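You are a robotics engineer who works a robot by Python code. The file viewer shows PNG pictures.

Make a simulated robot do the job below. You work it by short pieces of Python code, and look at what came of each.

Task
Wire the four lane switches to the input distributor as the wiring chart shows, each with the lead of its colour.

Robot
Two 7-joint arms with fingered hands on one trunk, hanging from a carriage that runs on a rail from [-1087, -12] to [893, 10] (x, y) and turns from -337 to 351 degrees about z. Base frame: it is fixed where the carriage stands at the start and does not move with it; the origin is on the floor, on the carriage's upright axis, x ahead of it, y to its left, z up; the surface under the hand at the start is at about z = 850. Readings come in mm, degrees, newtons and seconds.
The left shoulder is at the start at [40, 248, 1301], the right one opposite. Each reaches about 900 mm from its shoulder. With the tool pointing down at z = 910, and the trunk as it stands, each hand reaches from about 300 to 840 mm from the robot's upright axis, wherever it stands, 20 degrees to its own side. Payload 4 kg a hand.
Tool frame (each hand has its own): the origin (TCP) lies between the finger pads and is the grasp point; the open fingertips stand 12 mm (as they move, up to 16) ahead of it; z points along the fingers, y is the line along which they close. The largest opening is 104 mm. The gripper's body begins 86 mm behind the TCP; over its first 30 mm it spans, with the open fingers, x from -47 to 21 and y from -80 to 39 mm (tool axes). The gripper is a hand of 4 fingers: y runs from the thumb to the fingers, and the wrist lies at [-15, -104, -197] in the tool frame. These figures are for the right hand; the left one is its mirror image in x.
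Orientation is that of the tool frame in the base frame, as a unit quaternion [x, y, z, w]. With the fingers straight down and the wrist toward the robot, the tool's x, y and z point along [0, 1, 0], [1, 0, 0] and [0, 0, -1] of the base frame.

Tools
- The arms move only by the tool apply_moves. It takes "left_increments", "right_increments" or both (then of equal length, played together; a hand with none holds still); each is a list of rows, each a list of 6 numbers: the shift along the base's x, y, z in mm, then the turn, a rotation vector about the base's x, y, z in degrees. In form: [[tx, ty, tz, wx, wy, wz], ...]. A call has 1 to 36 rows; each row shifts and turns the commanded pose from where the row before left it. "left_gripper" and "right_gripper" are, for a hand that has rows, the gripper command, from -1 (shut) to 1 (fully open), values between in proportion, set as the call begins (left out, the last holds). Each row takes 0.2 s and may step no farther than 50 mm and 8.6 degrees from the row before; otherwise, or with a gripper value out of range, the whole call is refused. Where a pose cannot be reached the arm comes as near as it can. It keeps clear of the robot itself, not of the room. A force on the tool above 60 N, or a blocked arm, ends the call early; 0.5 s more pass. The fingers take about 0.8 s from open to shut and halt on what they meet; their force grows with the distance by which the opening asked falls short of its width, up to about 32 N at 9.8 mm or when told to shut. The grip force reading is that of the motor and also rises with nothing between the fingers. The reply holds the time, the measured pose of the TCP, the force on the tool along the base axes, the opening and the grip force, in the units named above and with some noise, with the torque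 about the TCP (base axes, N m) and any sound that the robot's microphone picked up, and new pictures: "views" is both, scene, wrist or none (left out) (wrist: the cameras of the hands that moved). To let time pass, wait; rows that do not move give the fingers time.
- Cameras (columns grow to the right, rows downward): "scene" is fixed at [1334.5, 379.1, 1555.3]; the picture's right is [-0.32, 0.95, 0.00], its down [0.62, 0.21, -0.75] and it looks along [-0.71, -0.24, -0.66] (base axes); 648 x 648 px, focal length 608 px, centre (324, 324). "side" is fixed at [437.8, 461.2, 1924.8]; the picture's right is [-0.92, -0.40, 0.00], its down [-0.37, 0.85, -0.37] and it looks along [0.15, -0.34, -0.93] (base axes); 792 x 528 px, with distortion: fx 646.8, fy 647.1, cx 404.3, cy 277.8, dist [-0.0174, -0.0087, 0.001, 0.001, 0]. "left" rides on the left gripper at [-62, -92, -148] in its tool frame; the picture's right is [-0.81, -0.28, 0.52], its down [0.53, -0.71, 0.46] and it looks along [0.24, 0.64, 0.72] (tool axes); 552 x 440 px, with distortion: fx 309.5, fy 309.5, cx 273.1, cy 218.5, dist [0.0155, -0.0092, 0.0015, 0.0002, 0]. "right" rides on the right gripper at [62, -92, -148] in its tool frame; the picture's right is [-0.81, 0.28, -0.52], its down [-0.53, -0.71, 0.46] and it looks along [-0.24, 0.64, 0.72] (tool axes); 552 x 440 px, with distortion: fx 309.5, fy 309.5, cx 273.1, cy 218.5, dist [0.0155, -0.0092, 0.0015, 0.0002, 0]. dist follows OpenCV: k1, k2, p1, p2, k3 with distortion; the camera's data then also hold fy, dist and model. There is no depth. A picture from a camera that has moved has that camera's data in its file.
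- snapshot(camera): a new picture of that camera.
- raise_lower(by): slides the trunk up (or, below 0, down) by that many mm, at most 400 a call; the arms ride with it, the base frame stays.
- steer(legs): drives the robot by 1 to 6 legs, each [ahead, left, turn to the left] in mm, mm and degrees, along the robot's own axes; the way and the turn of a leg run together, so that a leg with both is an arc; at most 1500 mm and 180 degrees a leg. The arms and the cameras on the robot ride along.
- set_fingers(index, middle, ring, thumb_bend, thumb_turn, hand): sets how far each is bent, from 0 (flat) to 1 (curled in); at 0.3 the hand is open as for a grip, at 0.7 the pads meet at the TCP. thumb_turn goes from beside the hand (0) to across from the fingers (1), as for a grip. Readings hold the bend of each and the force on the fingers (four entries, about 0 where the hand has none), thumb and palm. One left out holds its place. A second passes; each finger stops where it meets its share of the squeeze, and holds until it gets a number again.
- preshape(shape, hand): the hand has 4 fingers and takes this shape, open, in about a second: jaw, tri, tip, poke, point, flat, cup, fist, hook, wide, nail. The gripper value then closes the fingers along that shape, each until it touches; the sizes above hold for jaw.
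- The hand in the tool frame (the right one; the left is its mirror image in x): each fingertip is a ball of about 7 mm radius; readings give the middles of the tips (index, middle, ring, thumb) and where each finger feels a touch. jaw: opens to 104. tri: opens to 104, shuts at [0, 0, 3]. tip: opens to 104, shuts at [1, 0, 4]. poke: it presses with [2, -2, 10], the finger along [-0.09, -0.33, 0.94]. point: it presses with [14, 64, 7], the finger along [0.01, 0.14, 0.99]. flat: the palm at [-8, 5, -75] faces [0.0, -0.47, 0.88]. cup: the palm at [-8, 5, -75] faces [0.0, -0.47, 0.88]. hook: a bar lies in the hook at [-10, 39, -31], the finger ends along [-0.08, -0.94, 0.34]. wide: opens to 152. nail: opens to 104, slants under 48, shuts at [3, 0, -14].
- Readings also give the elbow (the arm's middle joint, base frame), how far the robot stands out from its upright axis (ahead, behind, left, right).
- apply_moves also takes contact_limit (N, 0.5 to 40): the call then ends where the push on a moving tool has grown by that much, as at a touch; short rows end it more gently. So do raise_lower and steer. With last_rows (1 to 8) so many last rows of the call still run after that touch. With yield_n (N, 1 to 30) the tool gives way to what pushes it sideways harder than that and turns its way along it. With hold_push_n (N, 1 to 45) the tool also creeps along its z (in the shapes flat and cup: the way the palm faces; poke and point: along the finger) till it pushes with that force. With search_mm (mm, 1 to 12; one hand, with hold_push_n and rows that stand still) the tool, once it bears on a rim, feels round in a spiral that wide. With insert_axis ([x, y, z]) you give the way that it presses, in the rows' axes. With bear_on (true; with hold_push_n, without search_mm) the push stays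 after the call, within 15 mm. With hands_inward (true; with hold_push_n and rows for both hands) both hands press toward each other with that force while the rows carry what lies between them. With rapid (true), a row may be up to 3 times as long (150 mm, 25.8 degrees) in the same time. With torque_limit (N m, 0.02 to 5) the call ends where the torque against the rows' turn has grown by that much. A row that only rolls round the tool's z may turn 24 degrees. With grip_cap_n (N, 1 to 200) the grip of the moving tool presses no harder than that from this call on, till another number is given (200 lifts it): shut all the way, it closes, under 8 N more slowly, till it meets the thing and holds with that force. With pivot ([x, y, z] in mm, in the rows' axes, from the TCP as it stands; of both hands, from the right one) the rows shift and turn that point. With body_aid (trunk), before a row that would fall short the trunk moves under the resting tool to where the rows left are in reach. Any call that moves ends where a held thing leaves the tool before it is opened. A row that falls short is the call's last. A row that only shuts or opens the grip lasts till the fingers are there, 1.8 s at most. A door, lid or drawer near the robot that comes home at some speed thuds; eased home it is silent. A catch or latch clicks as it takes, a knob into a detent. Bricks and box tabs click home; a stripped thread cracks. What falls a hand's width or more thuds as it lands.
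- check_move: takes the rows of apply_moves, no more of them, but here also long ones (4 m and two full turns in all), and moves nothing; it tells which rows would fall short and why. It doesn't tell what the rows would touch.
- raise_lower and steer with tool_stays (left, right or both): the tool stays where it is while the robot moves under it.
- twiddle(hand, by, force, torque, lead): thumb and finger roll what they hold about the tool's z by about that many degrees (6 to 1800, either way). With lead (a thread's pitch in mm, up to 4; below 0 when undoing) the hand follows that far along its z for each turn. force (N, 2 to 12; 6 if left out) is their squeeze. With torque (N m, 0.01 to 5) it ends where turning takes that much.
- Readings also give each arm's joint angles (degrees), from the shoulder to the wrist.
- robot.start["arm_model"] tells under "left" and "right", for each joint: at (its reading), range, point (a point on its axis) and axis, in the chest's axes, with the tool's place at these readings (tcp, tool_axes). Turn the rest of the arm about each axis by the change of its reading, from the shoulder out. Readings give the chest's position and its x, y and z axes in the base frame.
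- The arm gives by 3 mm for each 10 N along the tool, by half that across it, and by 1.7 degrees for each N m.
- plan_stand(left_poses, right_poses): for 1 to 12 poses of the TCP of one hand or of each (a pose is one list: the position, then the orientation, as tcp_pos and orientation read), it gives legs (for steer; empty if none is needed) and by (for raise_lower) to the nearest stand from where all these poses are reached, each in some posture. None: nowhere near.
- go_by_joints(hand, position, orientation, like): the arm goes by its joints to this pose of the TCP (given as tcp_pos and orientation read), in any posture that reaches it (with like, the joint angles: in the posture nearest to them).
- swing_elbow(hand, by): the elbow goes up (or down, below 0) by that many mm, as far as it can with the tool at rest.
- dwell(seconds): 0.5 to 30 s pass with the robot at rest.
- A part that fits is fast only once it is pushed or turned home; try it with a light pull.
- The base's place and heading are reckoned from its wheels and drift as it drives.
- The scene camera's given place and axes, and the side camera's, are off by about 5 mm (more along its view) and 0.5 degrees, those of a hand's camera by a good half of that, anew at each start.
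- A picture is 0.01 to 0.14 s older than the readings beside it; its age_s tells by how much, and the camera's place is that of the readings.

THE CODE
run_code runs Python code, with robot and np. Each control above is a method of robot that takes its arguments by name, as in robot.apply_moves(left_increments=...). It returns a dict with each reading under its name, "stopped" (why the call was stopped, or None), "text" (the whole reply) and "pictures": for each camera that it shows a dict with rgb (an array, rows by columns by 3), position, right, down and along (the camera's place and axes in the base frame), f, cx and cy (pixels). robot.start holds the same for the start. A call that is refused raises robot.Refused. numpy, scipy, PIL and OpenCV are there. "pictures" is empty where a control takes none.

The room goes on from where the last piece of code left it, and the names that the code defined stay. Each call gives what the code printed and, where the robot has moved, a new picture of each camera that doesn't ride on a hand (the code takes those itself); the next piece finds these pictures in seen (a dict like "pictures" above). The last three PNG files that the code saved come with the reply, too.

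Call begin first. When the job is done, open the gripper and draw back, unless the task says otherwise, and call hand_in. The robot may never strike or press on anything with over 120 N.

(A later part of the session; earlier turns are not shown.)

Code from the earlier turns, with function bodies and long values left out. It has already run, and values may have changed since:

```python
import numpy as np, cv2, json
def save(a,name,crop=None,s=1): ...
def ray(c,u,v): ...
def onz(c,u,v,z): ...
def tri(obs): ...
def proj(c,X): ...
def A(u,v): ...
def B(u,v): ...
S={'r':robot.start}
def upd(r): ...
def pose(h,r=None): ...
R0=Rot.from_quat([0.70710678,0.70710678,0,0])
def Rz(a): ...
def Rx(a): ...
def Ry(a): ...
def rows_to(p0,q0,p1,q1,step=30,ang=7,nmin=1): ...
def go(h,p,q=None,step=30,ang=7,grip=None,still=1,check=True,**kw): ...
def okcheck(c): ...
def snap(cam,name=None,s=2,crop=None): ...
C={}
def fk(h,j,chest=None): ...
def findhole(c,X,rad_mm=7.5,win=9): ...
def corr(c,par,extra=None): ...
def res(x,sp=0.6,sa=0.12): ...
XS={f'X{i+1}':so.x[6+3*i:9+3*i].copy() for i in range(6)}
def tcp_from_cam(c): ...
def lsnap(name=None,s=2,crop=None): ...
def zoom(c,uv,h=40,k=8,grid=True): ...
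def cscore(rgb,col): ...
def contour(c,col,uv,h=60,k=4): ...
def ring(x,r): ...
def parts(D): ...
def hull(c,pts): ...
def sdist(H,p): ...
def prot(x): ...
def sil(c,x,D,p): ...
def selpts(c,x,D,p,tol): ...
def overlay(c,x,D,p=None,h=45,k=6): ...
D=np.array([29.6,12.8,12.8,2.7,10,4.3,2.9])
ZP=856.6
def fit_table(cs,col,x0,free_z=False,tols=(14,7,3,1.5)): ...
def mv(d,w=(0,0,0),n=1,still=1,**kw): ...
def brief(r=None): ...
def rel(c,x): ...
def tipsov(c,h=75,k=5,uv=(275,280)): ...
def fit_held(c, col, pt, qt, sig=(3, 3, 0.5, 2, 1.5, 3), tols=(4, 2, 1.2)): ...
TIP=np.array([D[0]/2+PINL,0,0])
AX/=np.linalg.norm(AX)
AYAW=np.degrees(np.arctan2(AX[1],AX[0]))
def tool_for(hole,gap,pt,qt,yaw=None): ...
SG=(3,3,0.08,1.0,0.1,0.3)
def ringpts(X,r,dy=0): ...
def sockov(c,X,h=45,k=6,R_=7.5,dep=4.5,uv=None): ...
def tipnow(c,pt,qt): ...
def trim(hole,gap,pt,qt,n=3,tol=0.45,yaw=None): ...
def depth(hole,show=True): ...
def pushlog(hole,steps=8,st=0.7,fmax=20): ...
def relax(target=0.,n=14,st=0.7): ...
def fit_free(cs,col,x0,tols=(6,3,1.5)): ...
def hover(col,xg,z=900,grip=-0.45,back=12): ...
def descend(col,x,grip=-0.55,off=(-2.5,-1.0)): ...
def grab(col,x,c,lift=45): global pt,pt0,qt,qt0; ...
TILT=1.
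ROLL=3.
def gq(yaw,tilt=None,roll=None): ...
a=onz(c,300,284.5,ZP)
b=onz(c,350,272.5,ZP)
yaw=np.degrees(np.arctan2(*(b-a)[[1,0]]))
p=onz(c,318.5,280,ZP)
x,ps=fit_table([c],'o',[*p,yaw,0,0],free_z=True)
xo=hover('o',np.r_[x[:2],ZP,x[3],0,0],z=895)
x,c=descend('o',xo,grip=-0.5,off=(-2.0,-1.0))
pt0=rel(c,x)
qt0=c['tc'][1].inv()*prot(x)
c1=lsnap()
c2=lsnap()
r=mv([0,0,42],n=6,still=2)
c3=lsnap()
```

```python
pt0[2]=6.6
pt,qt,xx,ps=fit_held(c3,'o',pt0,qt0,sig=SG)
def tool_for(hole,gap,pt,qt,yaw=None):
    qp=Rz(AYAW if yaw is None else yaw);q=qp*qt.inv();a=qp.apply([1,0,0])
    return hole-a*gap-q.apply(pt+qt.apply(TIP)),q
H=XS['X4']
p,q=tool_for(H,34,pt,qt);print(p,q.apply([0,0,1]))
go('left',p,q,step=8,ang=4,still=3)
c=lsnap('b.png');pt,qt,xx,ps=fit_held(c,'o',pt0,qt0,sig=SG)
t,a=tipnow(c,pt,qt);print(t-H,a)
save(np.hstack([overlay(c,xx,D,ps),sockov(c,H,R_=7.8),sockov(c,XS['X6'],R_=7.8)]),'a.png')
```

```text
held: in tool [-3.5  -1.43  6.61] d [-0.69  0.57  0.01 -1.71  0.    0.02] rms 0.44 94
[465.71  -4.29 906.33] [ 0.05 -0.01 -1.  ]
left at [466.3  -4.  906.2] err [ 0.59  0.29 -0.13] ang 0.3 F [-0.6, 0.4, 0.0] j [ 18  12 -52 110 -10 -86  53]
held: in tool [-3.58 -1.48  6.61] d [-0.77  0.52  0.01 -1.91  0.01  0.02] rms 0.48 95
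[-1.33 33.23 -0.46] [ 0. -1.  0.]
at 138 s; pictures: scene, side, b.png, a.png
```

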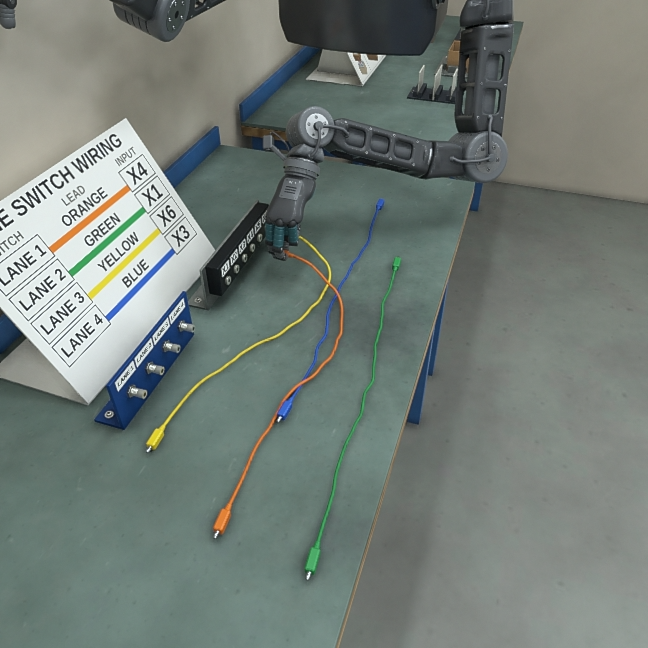

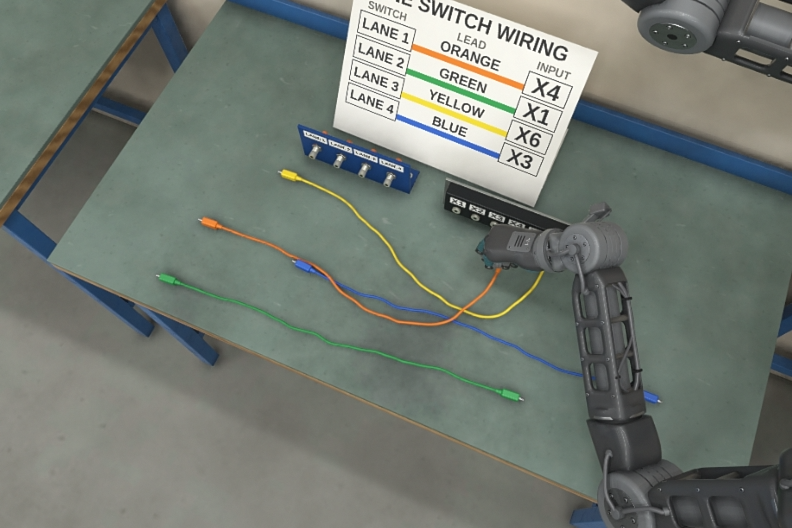

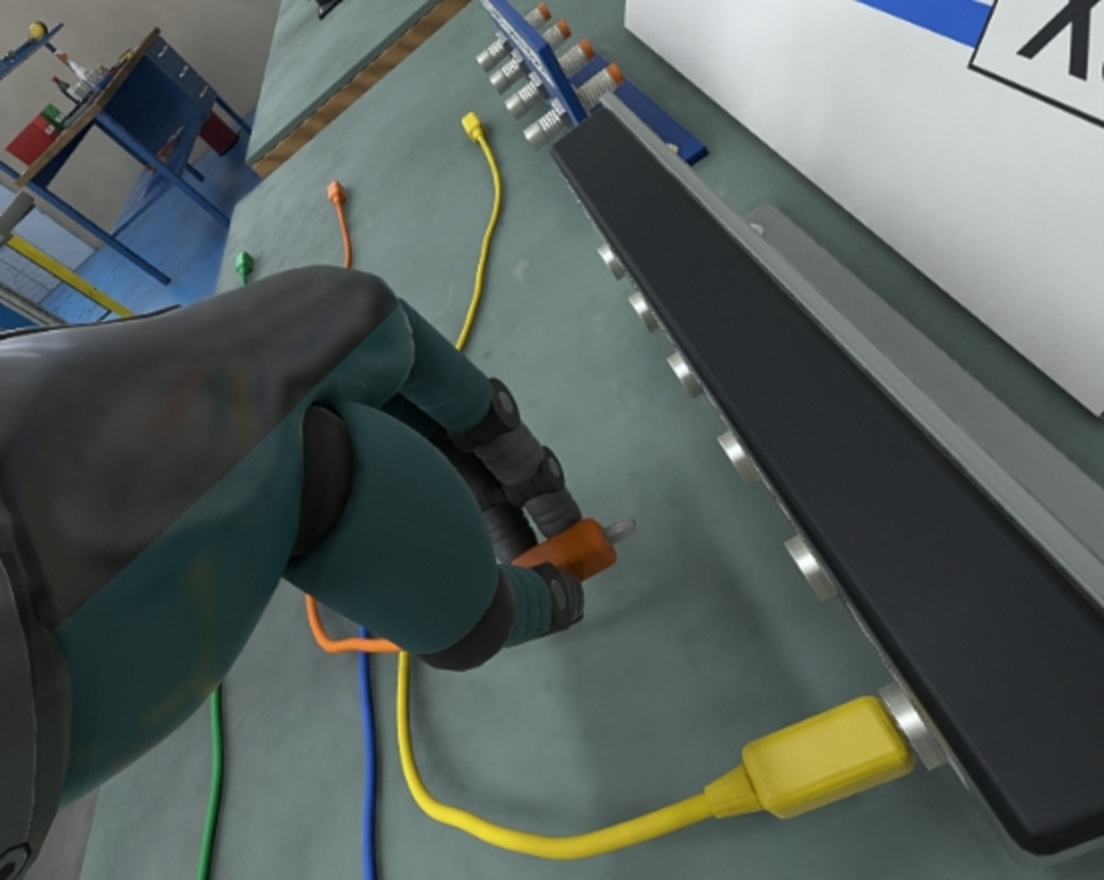

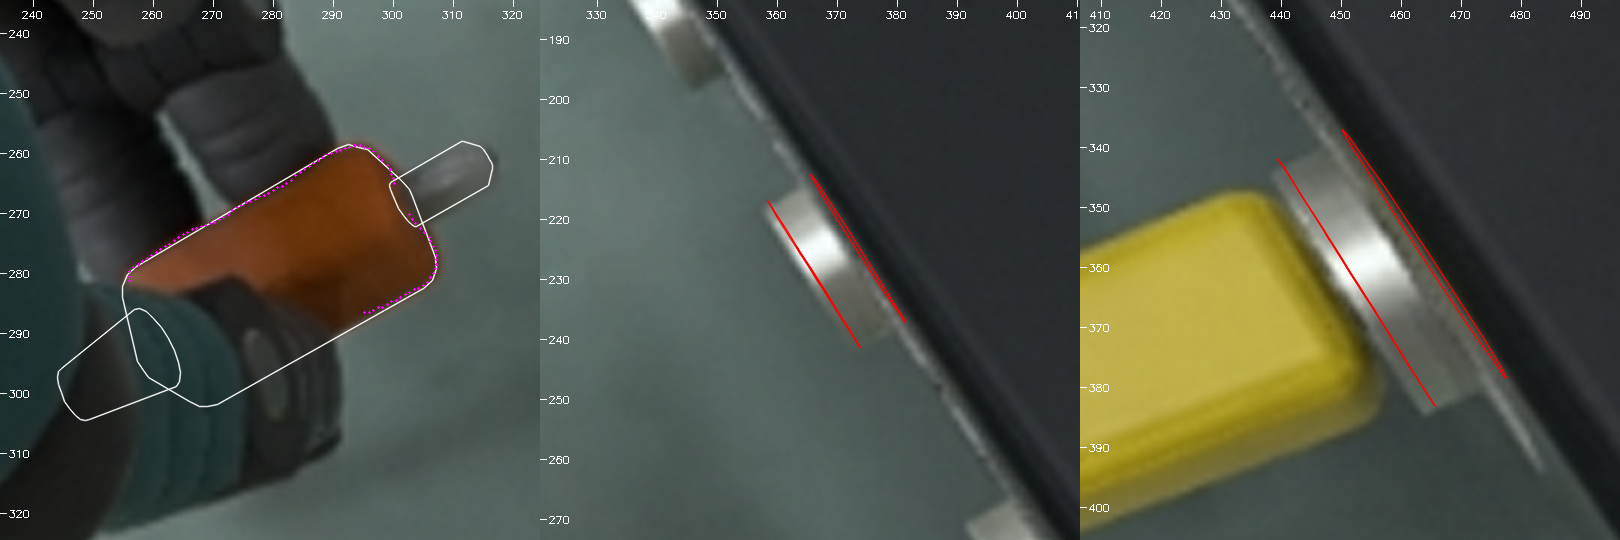

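```python
mv(np.array([0.8,0,0.4])+AX*29,n=5,still=2)
c,e=depth(H)
r=mv(AX*12,n=12,still=0,contact_limit=2.5);brief();c,e=depth(H)
save(zoom(c,(290,255),60,6)[0],'a.png')
```

```text
tip-hole [-0.45  6.32 -1.13]
STOPPED: stopped in row 7 (left hand): the force on the tool changed by as much as was asked; the commanded pose now lies on the row's line, as far along as the tool got
tcp [466.8, -36.2, 903.7] F [-1.3, 0.5, 0.0] T [0.01, 0.02, 0.01] w 6.4 g 17.9 ff [8.3, 8.3, 0.0, 0.0, 16.6, 0.1]
   | left_touch: [[-8.4, 4.3, 3.9], [8.1, 6.3, 4.0], -, [0.8, -7.5, 2.9]]
   | stopped in row 7 (left hand): the force on the tool changed by as much as was asked; the commanded pose now lies on the row's line, as far along as the tool got
  tip-hole [-0.34  0.67 -2.17]
at 142 s; pictures: scene, side, a.png
```

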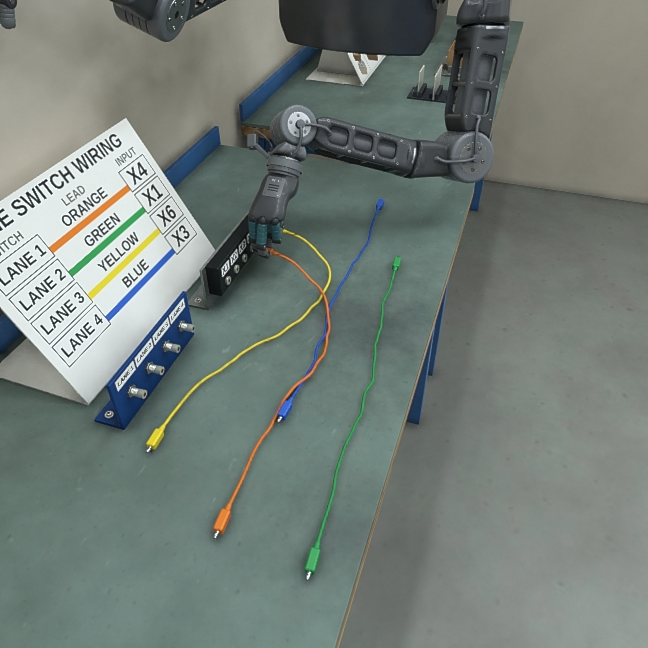

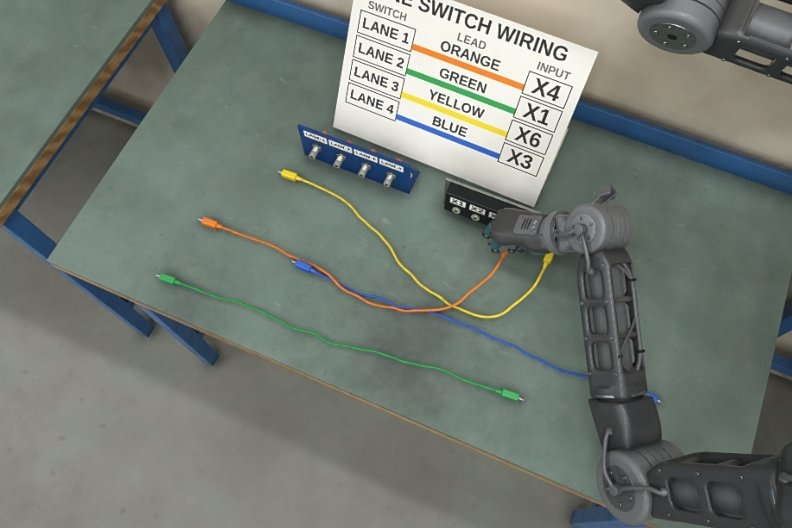

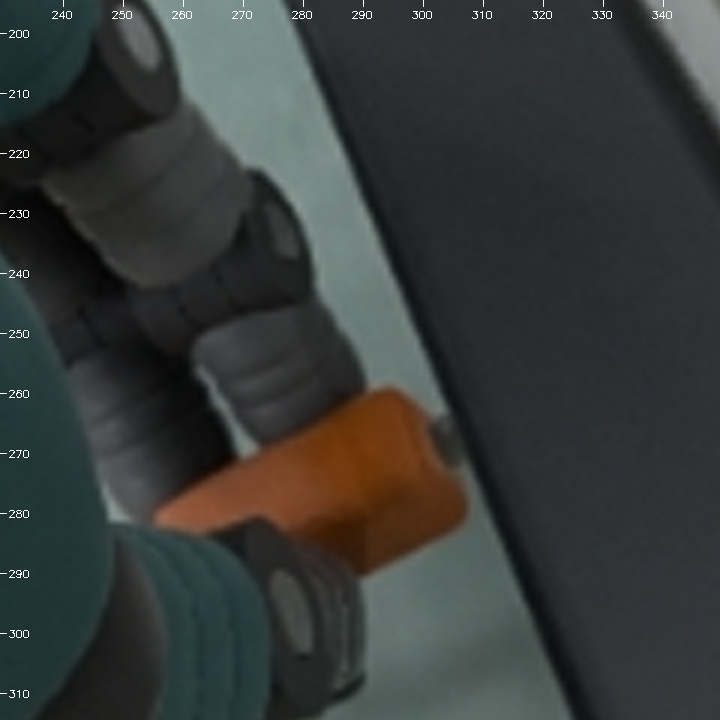

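```python
mv([0.3,1.5,1.8],still=2);c,e=depth(H);brief()
r=mv(AX*9,n=12,still=0,contact_limit=3.5);brief();c,e=depth(H)
save(zoom(c,(290,255),60,6)[0],'a.png')
```

```text
tip-hole [-2.71  1.79  0.1 ]
tcp [465.7, -36.6, 906.8] F [0.2, 0.6, 1.9] T [-0.01, 0.0, -0.01] w 6.6 g 17.8 ff [9.1, 7.4, 0.0, 0.0, 16.6, 0.0]
   | left_mean force: [0.22, 0.47, 0.73]
   | left_touch: [[-8.4, 5.6, 4.2], [8.2, 5.0, 4.3], -, [-1.7, -7.4, 2.7]]
STOPPED: stopped in row 9 (left hand): the force on the tool changed by as much as was asked; the commanded pose now lies on the row's line, as far along as the tool got
tcp [467.4, -39.9, 905.9] F [-0.2, 2.0, 0.4] T [0.03, -0.03, 0.0] w 6.3 g 18.2 ff [9.0, 7.8, 0.0, 0.0, 16.7, 0.0]
   | left_touch: [[-8.1, 4.9, 3.9], [8.0, 6.4, 3.9], -, [0.1, -7.6, 2.9]]
   | stopped in row 9 (left hand): the force on the tool changed by as much as was asked; the commanded pose now lies on the row's line, as far along as the tool got
  tip-hole [ 0.24 -0.71 -0.05]
at 144 s; pictures: scene, side, a.png
```

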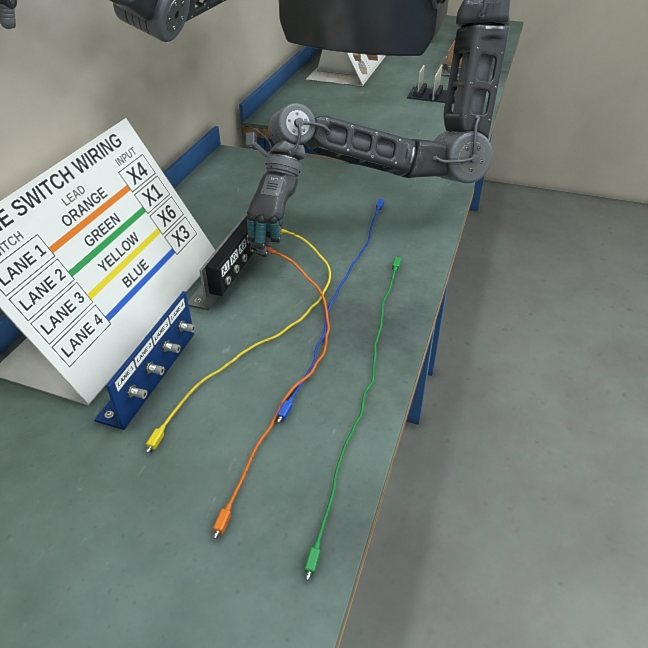

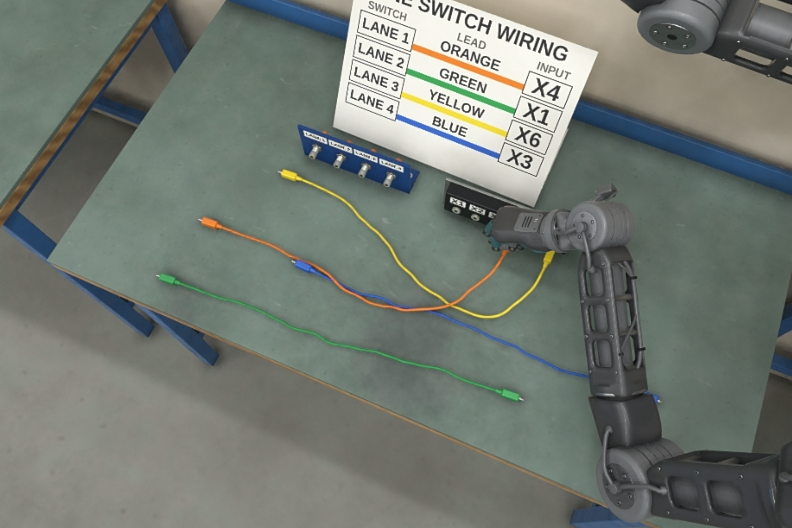

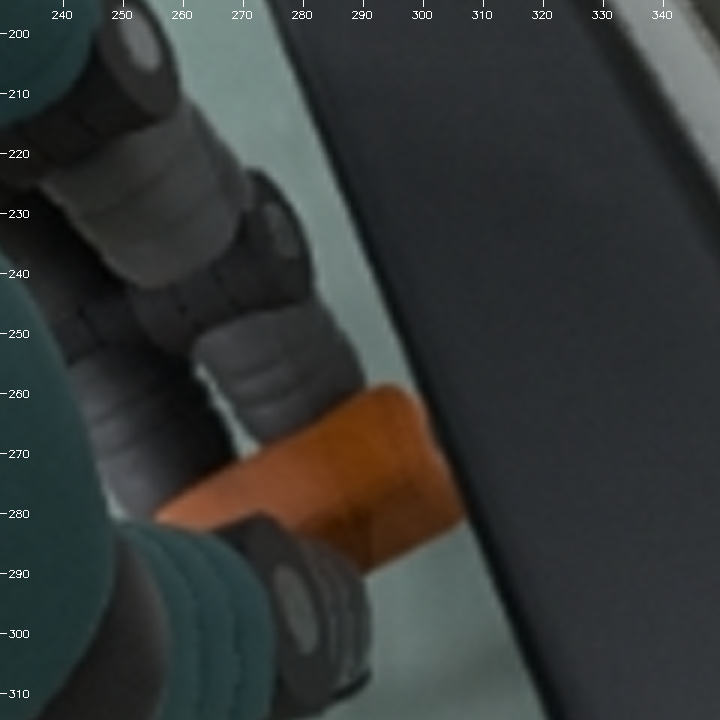

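```python
r=upd(robot.apply_moves(left_increments=[[0.]*6]*5,hold_push_n=12,search_mm=2.5,insert_axis=list(map(float,AX)),left_gripper=-1,grip_cap_n=22));brief()
c,e=depth(H)
save(zoom(c,(290,255),60,6)[0],'a.png');print(r['left_fingertips'])
```

```text
STOPPED: stopped in row 5 (left hand): it sank and bears again, or is held from two sides; the commanded pose is now the measured one
tcp [468.0, -46.7, 906.8] F [-1.4, 5.0, 1.7] T [0.02, 0.0, -0.05] w 7.3 g 21.9 ff [10.5, 9.5, 0.0, 0.0, 22.1, 0.1]
   | left_mean force: [-0.8, 6.27, 0.71]
   | left_touch: [[-6.3, 5.3, 3.3], [11.4, 5.2, 4.1], -, [1.0, -9.1, 2.7]]
   | the left tool went since the first touch: [-0.1, -8.2, 1.1]
   | heard: snap
   | stopped in row 5 (left hand): it sank and bears again, or is held from two sides; the commanded pose is now the measured one
  tip-hole [ 0.15 -8.41 -0.06]
[[-5.6, 9.6, 3.2], [11.1, 9.6, 4.1], [25.6, -4.2, -66.7], [1.3, -13.0, 2.9]]
at 160 s; pictures: scene, side, a.png
```

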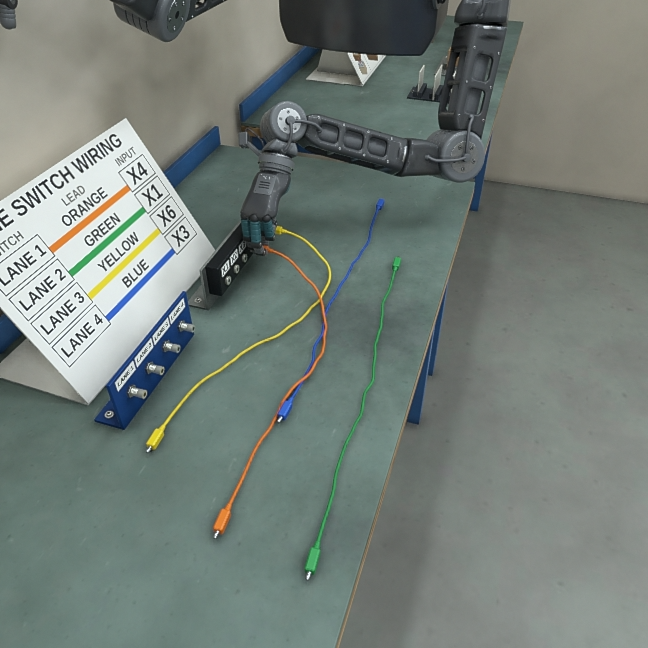

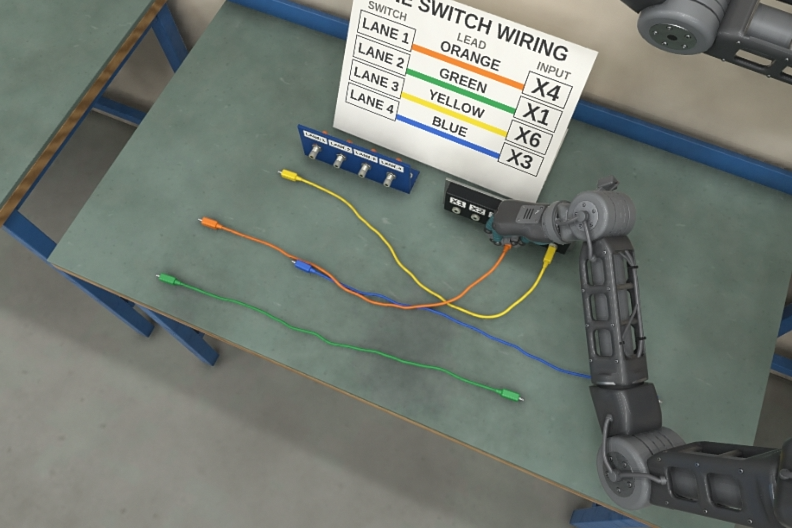

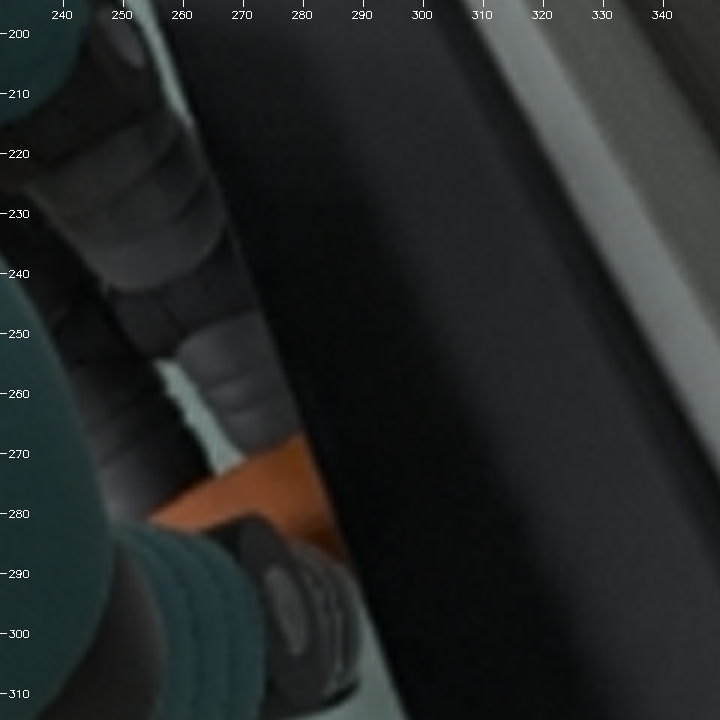

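```python
c=pushlog(H,8,st=1.0,fmax=15)
relax(-2.5)
mv(AX*1.0,still=2);brief()
mv([0,0,0],still=4,left_gripper=-0.55);brief()
mv([0,4,35],n=5);brief()
go('left',[465,-5,925],gq(-90,1,3),still=3)
ca=lsnap('b.png')
save(np.hstack([zoom(ca,proj(ca,XS[k])[0],40,8)[0] for k in('X4','X6')]),'a.png')
```

```text
0 e [ 0.   -8.47 -0.19] F [-1.98, 5.94, 0.92] T [-0.02, 0.02, -0.03] ff [10.9, 9.7, 0.1, 0.0, 22.0, 0.1] []
1 e [-0.64 -9.44  1.36] F [-1.2, 7.81, 1.92] T [-0.01, 0.04, -0.03] ff [10.1, 10.1, 0.1, 0.0, 21.7, 0.1] []
2 e [-0.53 -9.42  1.37] F [-1.09, 7.35, 2.02] T [0.03, 0.0, -0.06] ff [10.2, 10.0, 0.0, 0.0, 21.6, 0.0] []
3 e [ 0.33 -9.72 -0.7 ] F [-2.03, 8.96, 1.59] T [0.01, 0.01, -0.03] ff [9.9, 10.2, 0.0, 0.1, 22.2, 0.0] []
4 e [  0.78 -10.6    1.96] F [0.23, 9.65, 1.02] T [-0.03, -0.03, 0.02] ff [10.5, 10.0, 0.0, 0.0, 21.0, 0.0] []
5 e [  0.8  -10.84   1.65] F [-0.19, 11.42, 1.9] T [0.01, 0.0, -0.04] ff [10.6, 10.1, 0.1, 0.0, 21.1, 0.0] []
6 e [ 0.48 -9.49  0.28] F [-0.8, 13.12, 2.27] T [0.01, 0.0, 0.01] ff [10.5, 10.1, 0.1, 0.0, 21.7, 0.1] []
7 e [ 0.93 -9.83 -0.12] F [-1.04, 15.07, 3.03] T [-0.03, -0.01, 0.02] ff [10.7, 9.8, 0.0, 0.0, 22.2, 0.1] []
  back 2.0 [469.0, -48.7, 906.4] [-1.69, 12.49, -0.24] []
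  back 2.0 [469.0, -48.3, 906.6] [-2.35, 9.78, -1.01] []
  back 2.0 [468.0, -48.8, 907.2] [-0.47, 8.4, -0.23] []
  back 2.0 [467.9, -48.5, 907.3] [-1.01, 5.98, -0.53] []
  back 2.0 [467.8, -48.3, 907.0] [-1.01, 4.52, 0.95] []
  back 1.8 [468.3, -45.9, 906.2] [-0.65, 1.66, 0.4] []
  back 1.0 [467.3, -45.7, 907.3] [-1.67, -1.71, -0.56] []
  back 0.5 [467.5, -45.7, 907.3] [-2.12, -2.21, -0.92] []
tcp [466.4, -46.1, 907.1] F [-1.3, -0.2, -0.2] T [-0.01, 0.04, -0.04] w 5.7 g 21.6 ff [10.5, 9.3, 0.1, 0.1, 21.3, 0.0]
   | left_mean force: [-1.64, -0.27, -0.12]
   | left_touch: [[-8.1, 5.0, 3.4], [9.1, 4.4, 3.8], -, [0.2, -8.2, 2.6]]
tcp [466.9, -46.1, 907.2] F [0.5, -0.4, 0.2] T [-0.02, -0.01, 0.0] w 26.0 g 0.2 ff [0.1, 0.0, 0.0, 0.0, 0.1, 0.0]
   | left_mean force: [-0.32, 0.2, -0.07]
tcp [469.1, -42.1, 943.8] F [0.2, 0.1, 0.0] T [0.0, -0.02, -0.02] w 26.0 g 0.1 ff [0.0, 0.0, 0.1, 0.0, 0.0, 0.0]
left at [463.4  -3.6 924.7] err [-1.6  1.4 -0.3] ang 0.3 F [0.1, -0.9, 0.4] j [ 19  12 -51 112  -9 -89  53]
at 178 s; pictures: scene, side, b.png, a.png
```

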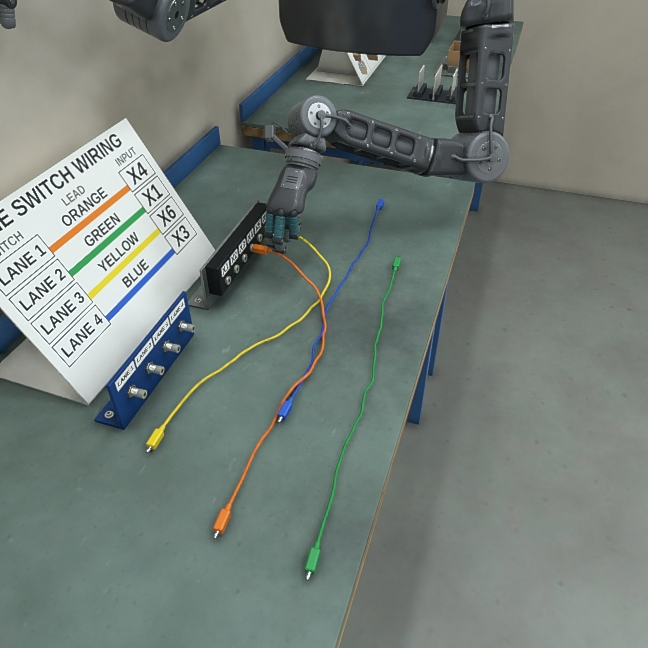

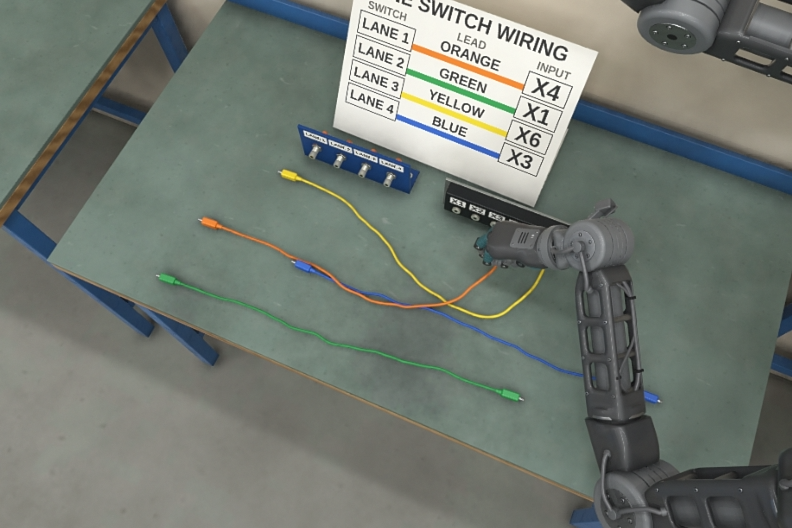

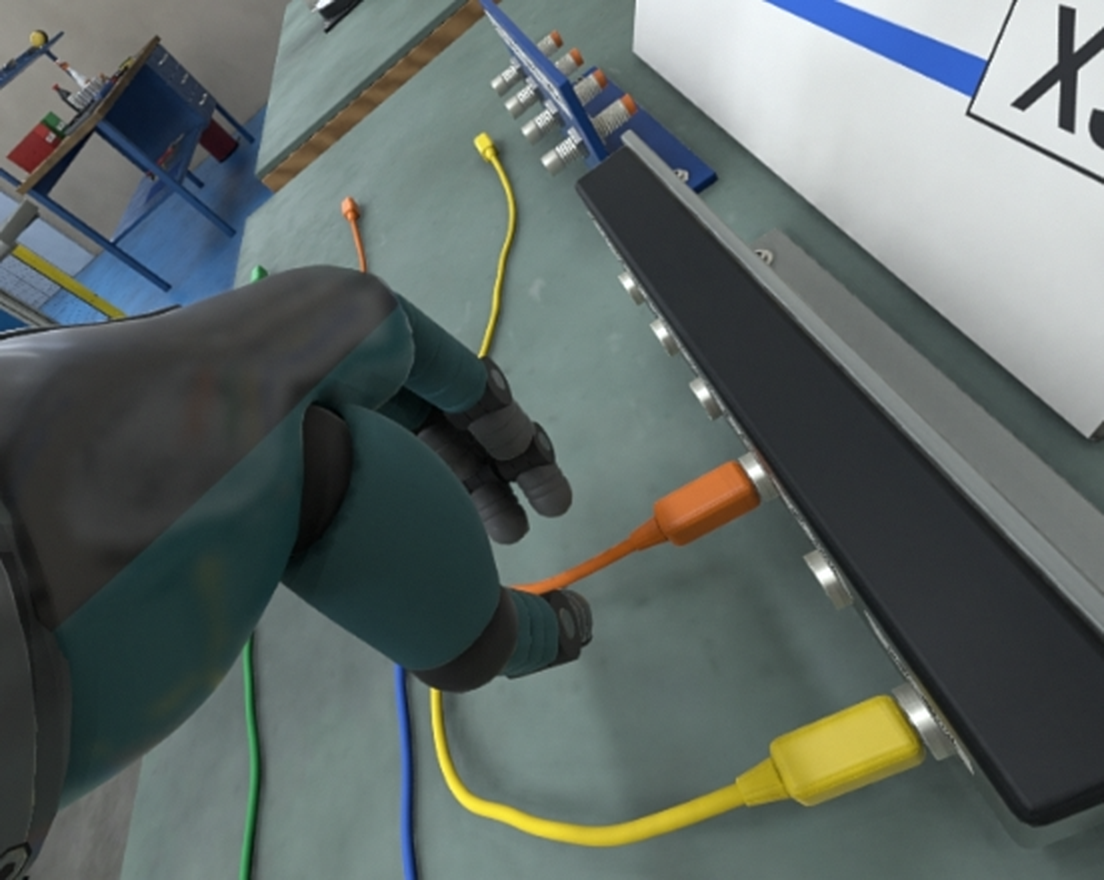

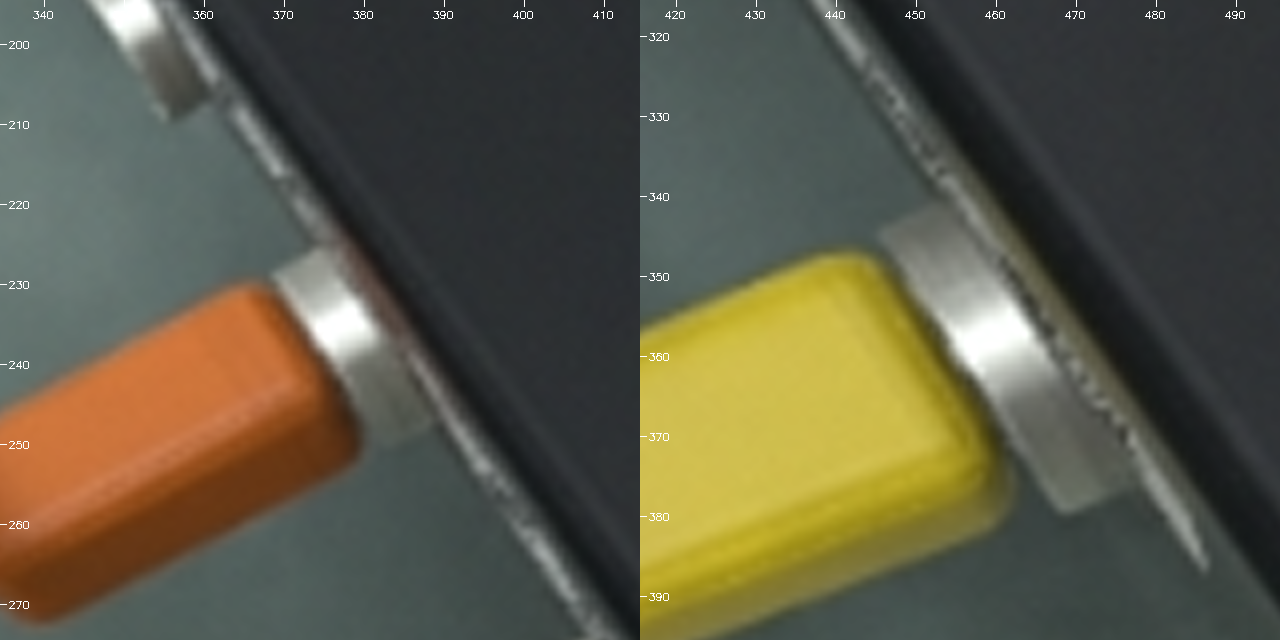

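```python
TILT=1.;ROLL=0.7
c=C['p3'];a=onz(c,272,386,ZP);b=onz(c,342,429,ZP);yaw=np.degrees(np.arctan2(*(b-a)[[1,0]]));p=onz(c,304,407,ZP)
xg,ps=fit_table([c],'g',[*p,yaw,0,0])
go('left',[440,60,960],gq(-120))
go('left',[400,180,950],gq(-175))
xg=hover('g',xg,z=900)
```

```text
plug [ 369.55  194.88  856.6  -175.75   -0.     -0.01] rms 0.75 [118]
left at [440.7  56.7 960.7] err [ 0.7 -3.3  0.7] ang 0.3 F [-0.2, -0.6, 0.7] j [ 20  30 -42 125  24 -80  25]
left at [398.1 182.6 951.1] err [-1.9  2.6  1.1] ang 0.3 F [-0.3, 0.3, -0.4] j [ 19  56 -34 118  84 -69 -46]
left at [381.7 194.  899.9] err [ 0.19 -1.77 -0.1 ] ang 0.2 F [-0.9, -0.4, 0.5] j [ 14  57 -35 116  83 -64 -52]
plug [ 367.41  193.13  856.6  -175.76   -0.      0.01] rms 0.30 [148]
at 182 s; pictures: scene, side, b.png, a.png
```

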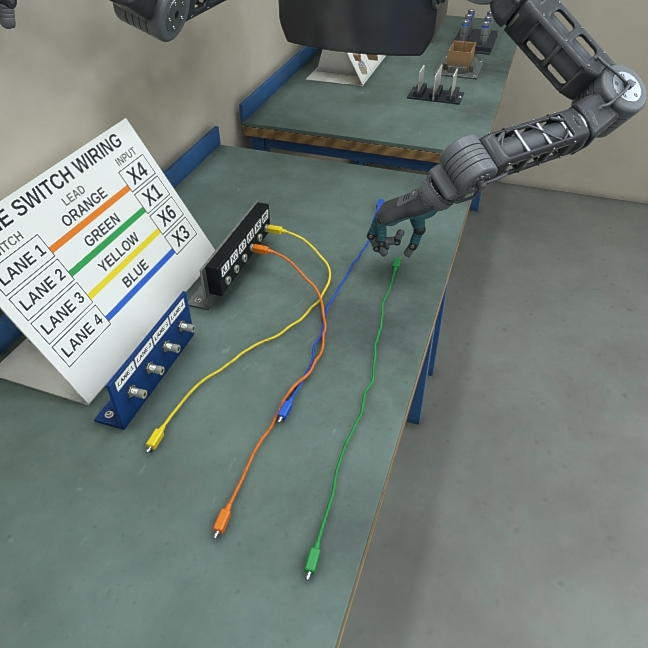

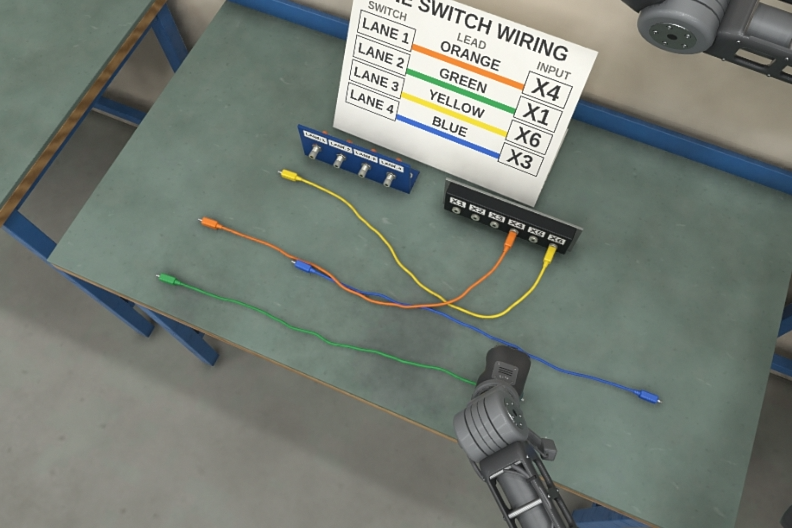

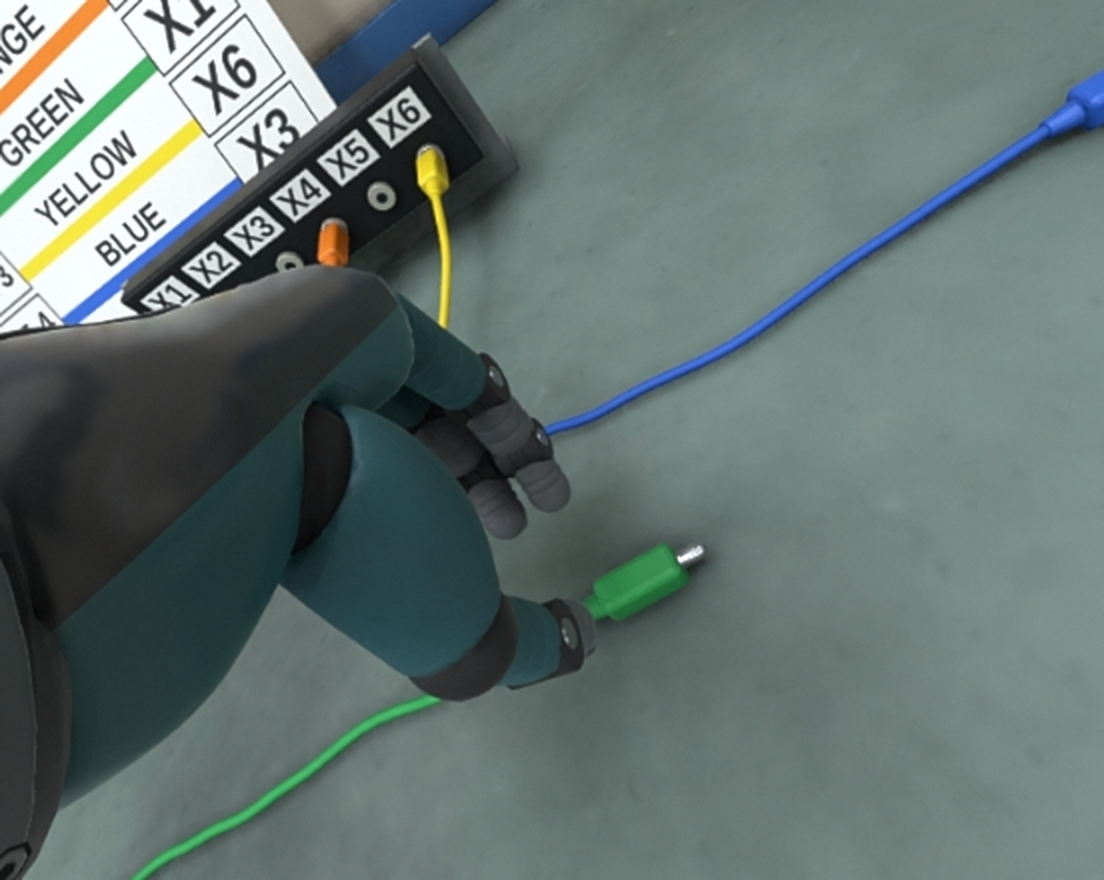

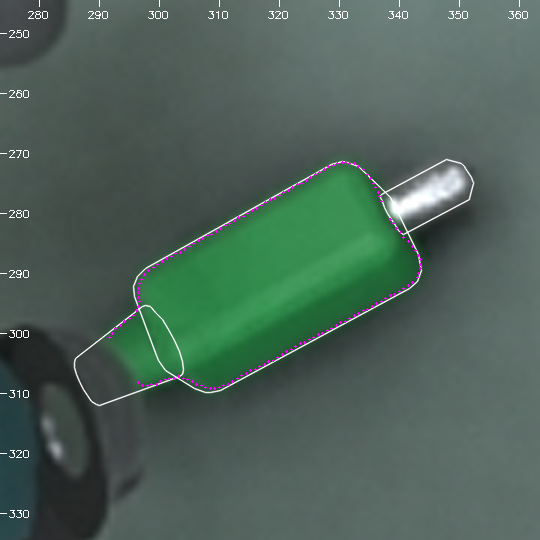

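```python
def grab(col,x,c,lift=45,cap=18):
    global pt,qt,pt0,qt0
    pt0=rel(c,x);pt0[1]=-1.6;pt0[2]=0.5*pt0[2]+0.5*6.0;qt0=c['tc'][1].inv()*prot(x)
    mv([0,0,0.3])
    mv([0,0,0],still=4,left_gripper=-1,grip_cap_n=12)
    c1=lsnap()
    r=mv([0,0,0],still=3,left_gripper=-1,grip_cap_n=cap);brief()
    r=mv([0,0,lift],n=6,still=2);brief();print(r['left_fingertips'])
    c3=lsnap();pt,qt,xx,ps=fit_held(c3,col,pt0,qt0,sig=SG)
    save(np.hstack([zoom(c_,(280,275),45,6)[0] for c_ in(c,c1)]+[overlay(c3,xx,D,ps)]),'a.png')
    return c3
x,c=descend('g',xg,grip=-0.5,off=(-2.0,-1.0))
c=grab('g',x,c,lift=60)
```

```text
left at [371.2 194.8 879.9] err [ 1.8   1.52 -0.1 ] ang 0.1 F [-0.2, -0.1, 0.0] j [ 11  57 -36 116  81 -62 -53]
plug [ 367.71  192.88  856.6  -174.69   -0.      0.01] rms 0.23 [107]
corr [ -0.93  -1.1  -10.96]
plug [ 367.63  193.49  856.6  -173.79    0.      0.01] rms 0.31 [105]
plug in tool [-1.85 -1.13 11.87]
STOPPED: stopped in row 7 (left hand): the force on the tool changed by as much as was asked; the commanded pose now lies on the row's line, as far along as the tool got
tcp [370.0, 192.8, 862.9] F [-0.2, 0.2, 0.5] T [0.01, -0.03, 0.0] w 26.0 g 0.1 ff [0.0, 0.0, 0.0, 0.0, 0.5, 0.0]
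   | left_touch: [-, -, -, [-4.0, -24.5, 11.7]]
   | stopped in row 7 (left hand): the force on the tool changed by as much as was asked; the commanded pose now lies on the row's line, as far along as the tool got
plug [ 368.47  192.48  856.6  -174.31   -0.      0.  ] rms 0.28 [114]
plug in tool [-1.05 -0.7   6.71] [369.7  191.95 863.3 ]
tcp [369.0, 194.6, 862.2] F [0.4, -0.5, 0.1] T [-0.02, 0.02, -0.01] w 8.4 g 18.0 ff [8.0, 8.8, 0.0, 0.0, 16.9, 0.0]
   | left_mean force: [0.07, 0.29, 0.31]
   | left_touch: [[-8.0, 6.7, 4.6], [9.8, 5.5, 3.8], -, [0.5, -6.1, 2.8]]
tcp [368.2, 192.6, 921.7] F [-0.1, -0.7, 0.4] T [-0.01, 0.02, 0.01] w 8.4 g 17.9 ff [8.2, 9.0, 0.0, 0.0, 17.3, 0.1]
   | left_mean force: [0.04, -0.11, -0.36]
   | left_touch: [[-9.0, 7.3, 2.5], [9.3, 5.9, 3.7], -, [0.3, -7.9, 3.0]]
[[-9.2, 11.4, 4.3], [9.7, 10.4, 4.5], [24.9, -5.3, -65.9], [0.0, -12.2, 3.4]]
held: in tool [-0.74  0.09  6.36] d [0.32 1.69 0.   1.11 0.   0.02] rms 0.40 83
at 192 s; pictures: scene, side, a.png
```

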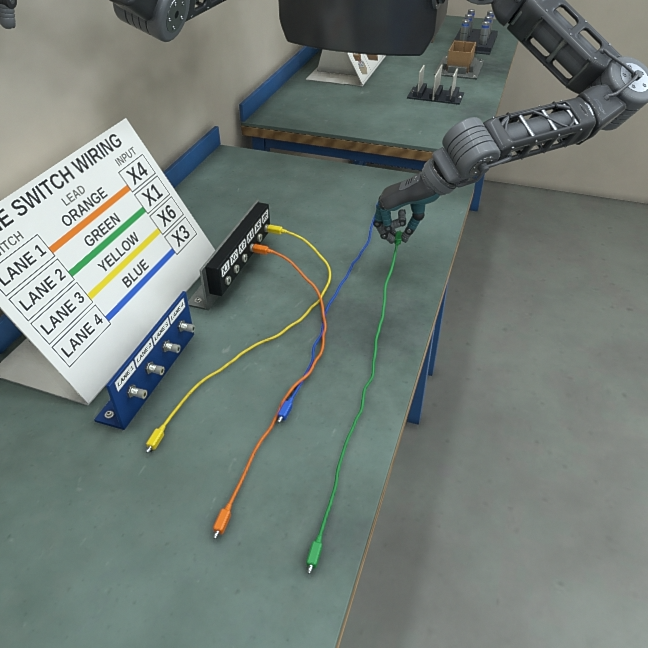

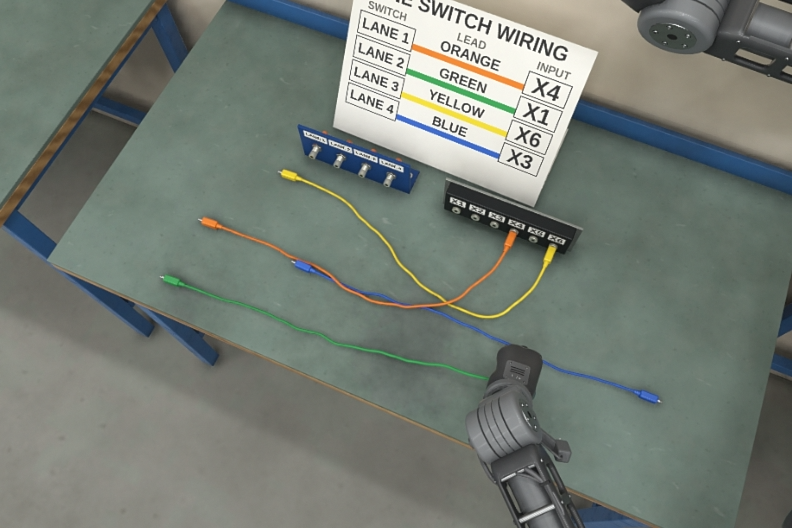

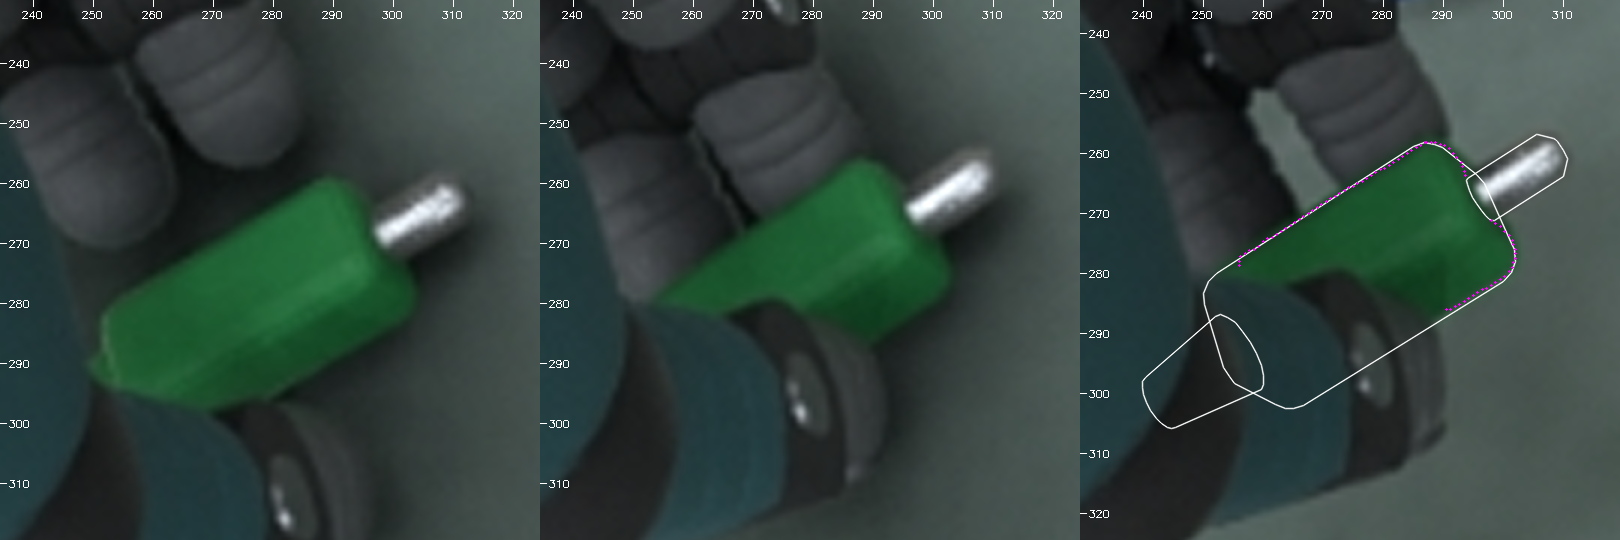

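```python
go('left',[425,110,950],gq(-145),step=15,ang=4)
go('left',[520,40,945],gq(-110),step=15,ang=4)
def standoff(H,col,gap=34,R_=7.8,dep=4.5):
    global pt,qt
    p,q=tool_for(H,gap,pt,qt)
    go('left',p,q,step=10,ang=4,still=3);brief()
    c=lsnap('b.png');pt,qt,xx,ps=fit_held(c,col,pt0,qt0,sig=SG)
    t,a=tipnow(c,pt,qt);print('tip-hole',t-H,'axis',a,S['r']['left_fingertips'])
    save(np.hstack([overlay(c,xx,D,ps),sockov(c,H,R_=R_,dep=dep)]),'a.png')
    return c
H=XS['X1'];c=standoff(H,'g')
```

```text
left at [426.4 111.4 951.4] err [1.4 1.4 1.4] ang 0.3 F [-0.4, 0.4, 0.6] j [ 20  44 -38 123  52 -67  -4]
left at [519.9  39.4 946. ] err [-0.1 -0.6  1. ] ang 0.4 F [-0.2, 0.2, 0.6] j [ 27  21 -44 109  17 -78  30]
left at [573.5  -6.3 904.9] err [ 0.01 -0.04 -1.14] ang 0.6 F [-0.2, 0.4, -0.2] j [ 34   9 -50  88   4 -78  48]
tcp [573.5, -6.3, 904.9] F [-0.2, 0.4, -0.2] T [-0.03, 0.01, 0.05] w 6.6 g 18.2 ff [8.1, 8.1, 0.0, 0.0, 16.4, 0.0]
   | left_mean force: [0.15, 0.09, -0.38]
   | left_touch: [[-6.9, 6.0, 2.5], [7.7, 5.7, 4.2], -, [-0.2, -6.5, 3.4]]
held: in tool [-0.41  0.04  6.36] d [ 0.65  1.64 -0.    0.18  0.   -0.01] rms 0.54 21
tip-hole [-1.27 34.16 -2.19] axis [-0.01 -1.   -0.  ] [[-7.1, 11.0, 4.2], [9.1, 10.4, 4.6], [24.9, -5.3, -65.9], [0.0, -12.2, 3.4]]
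at 198 s; pictures: scene, side, b.png, a.png
```

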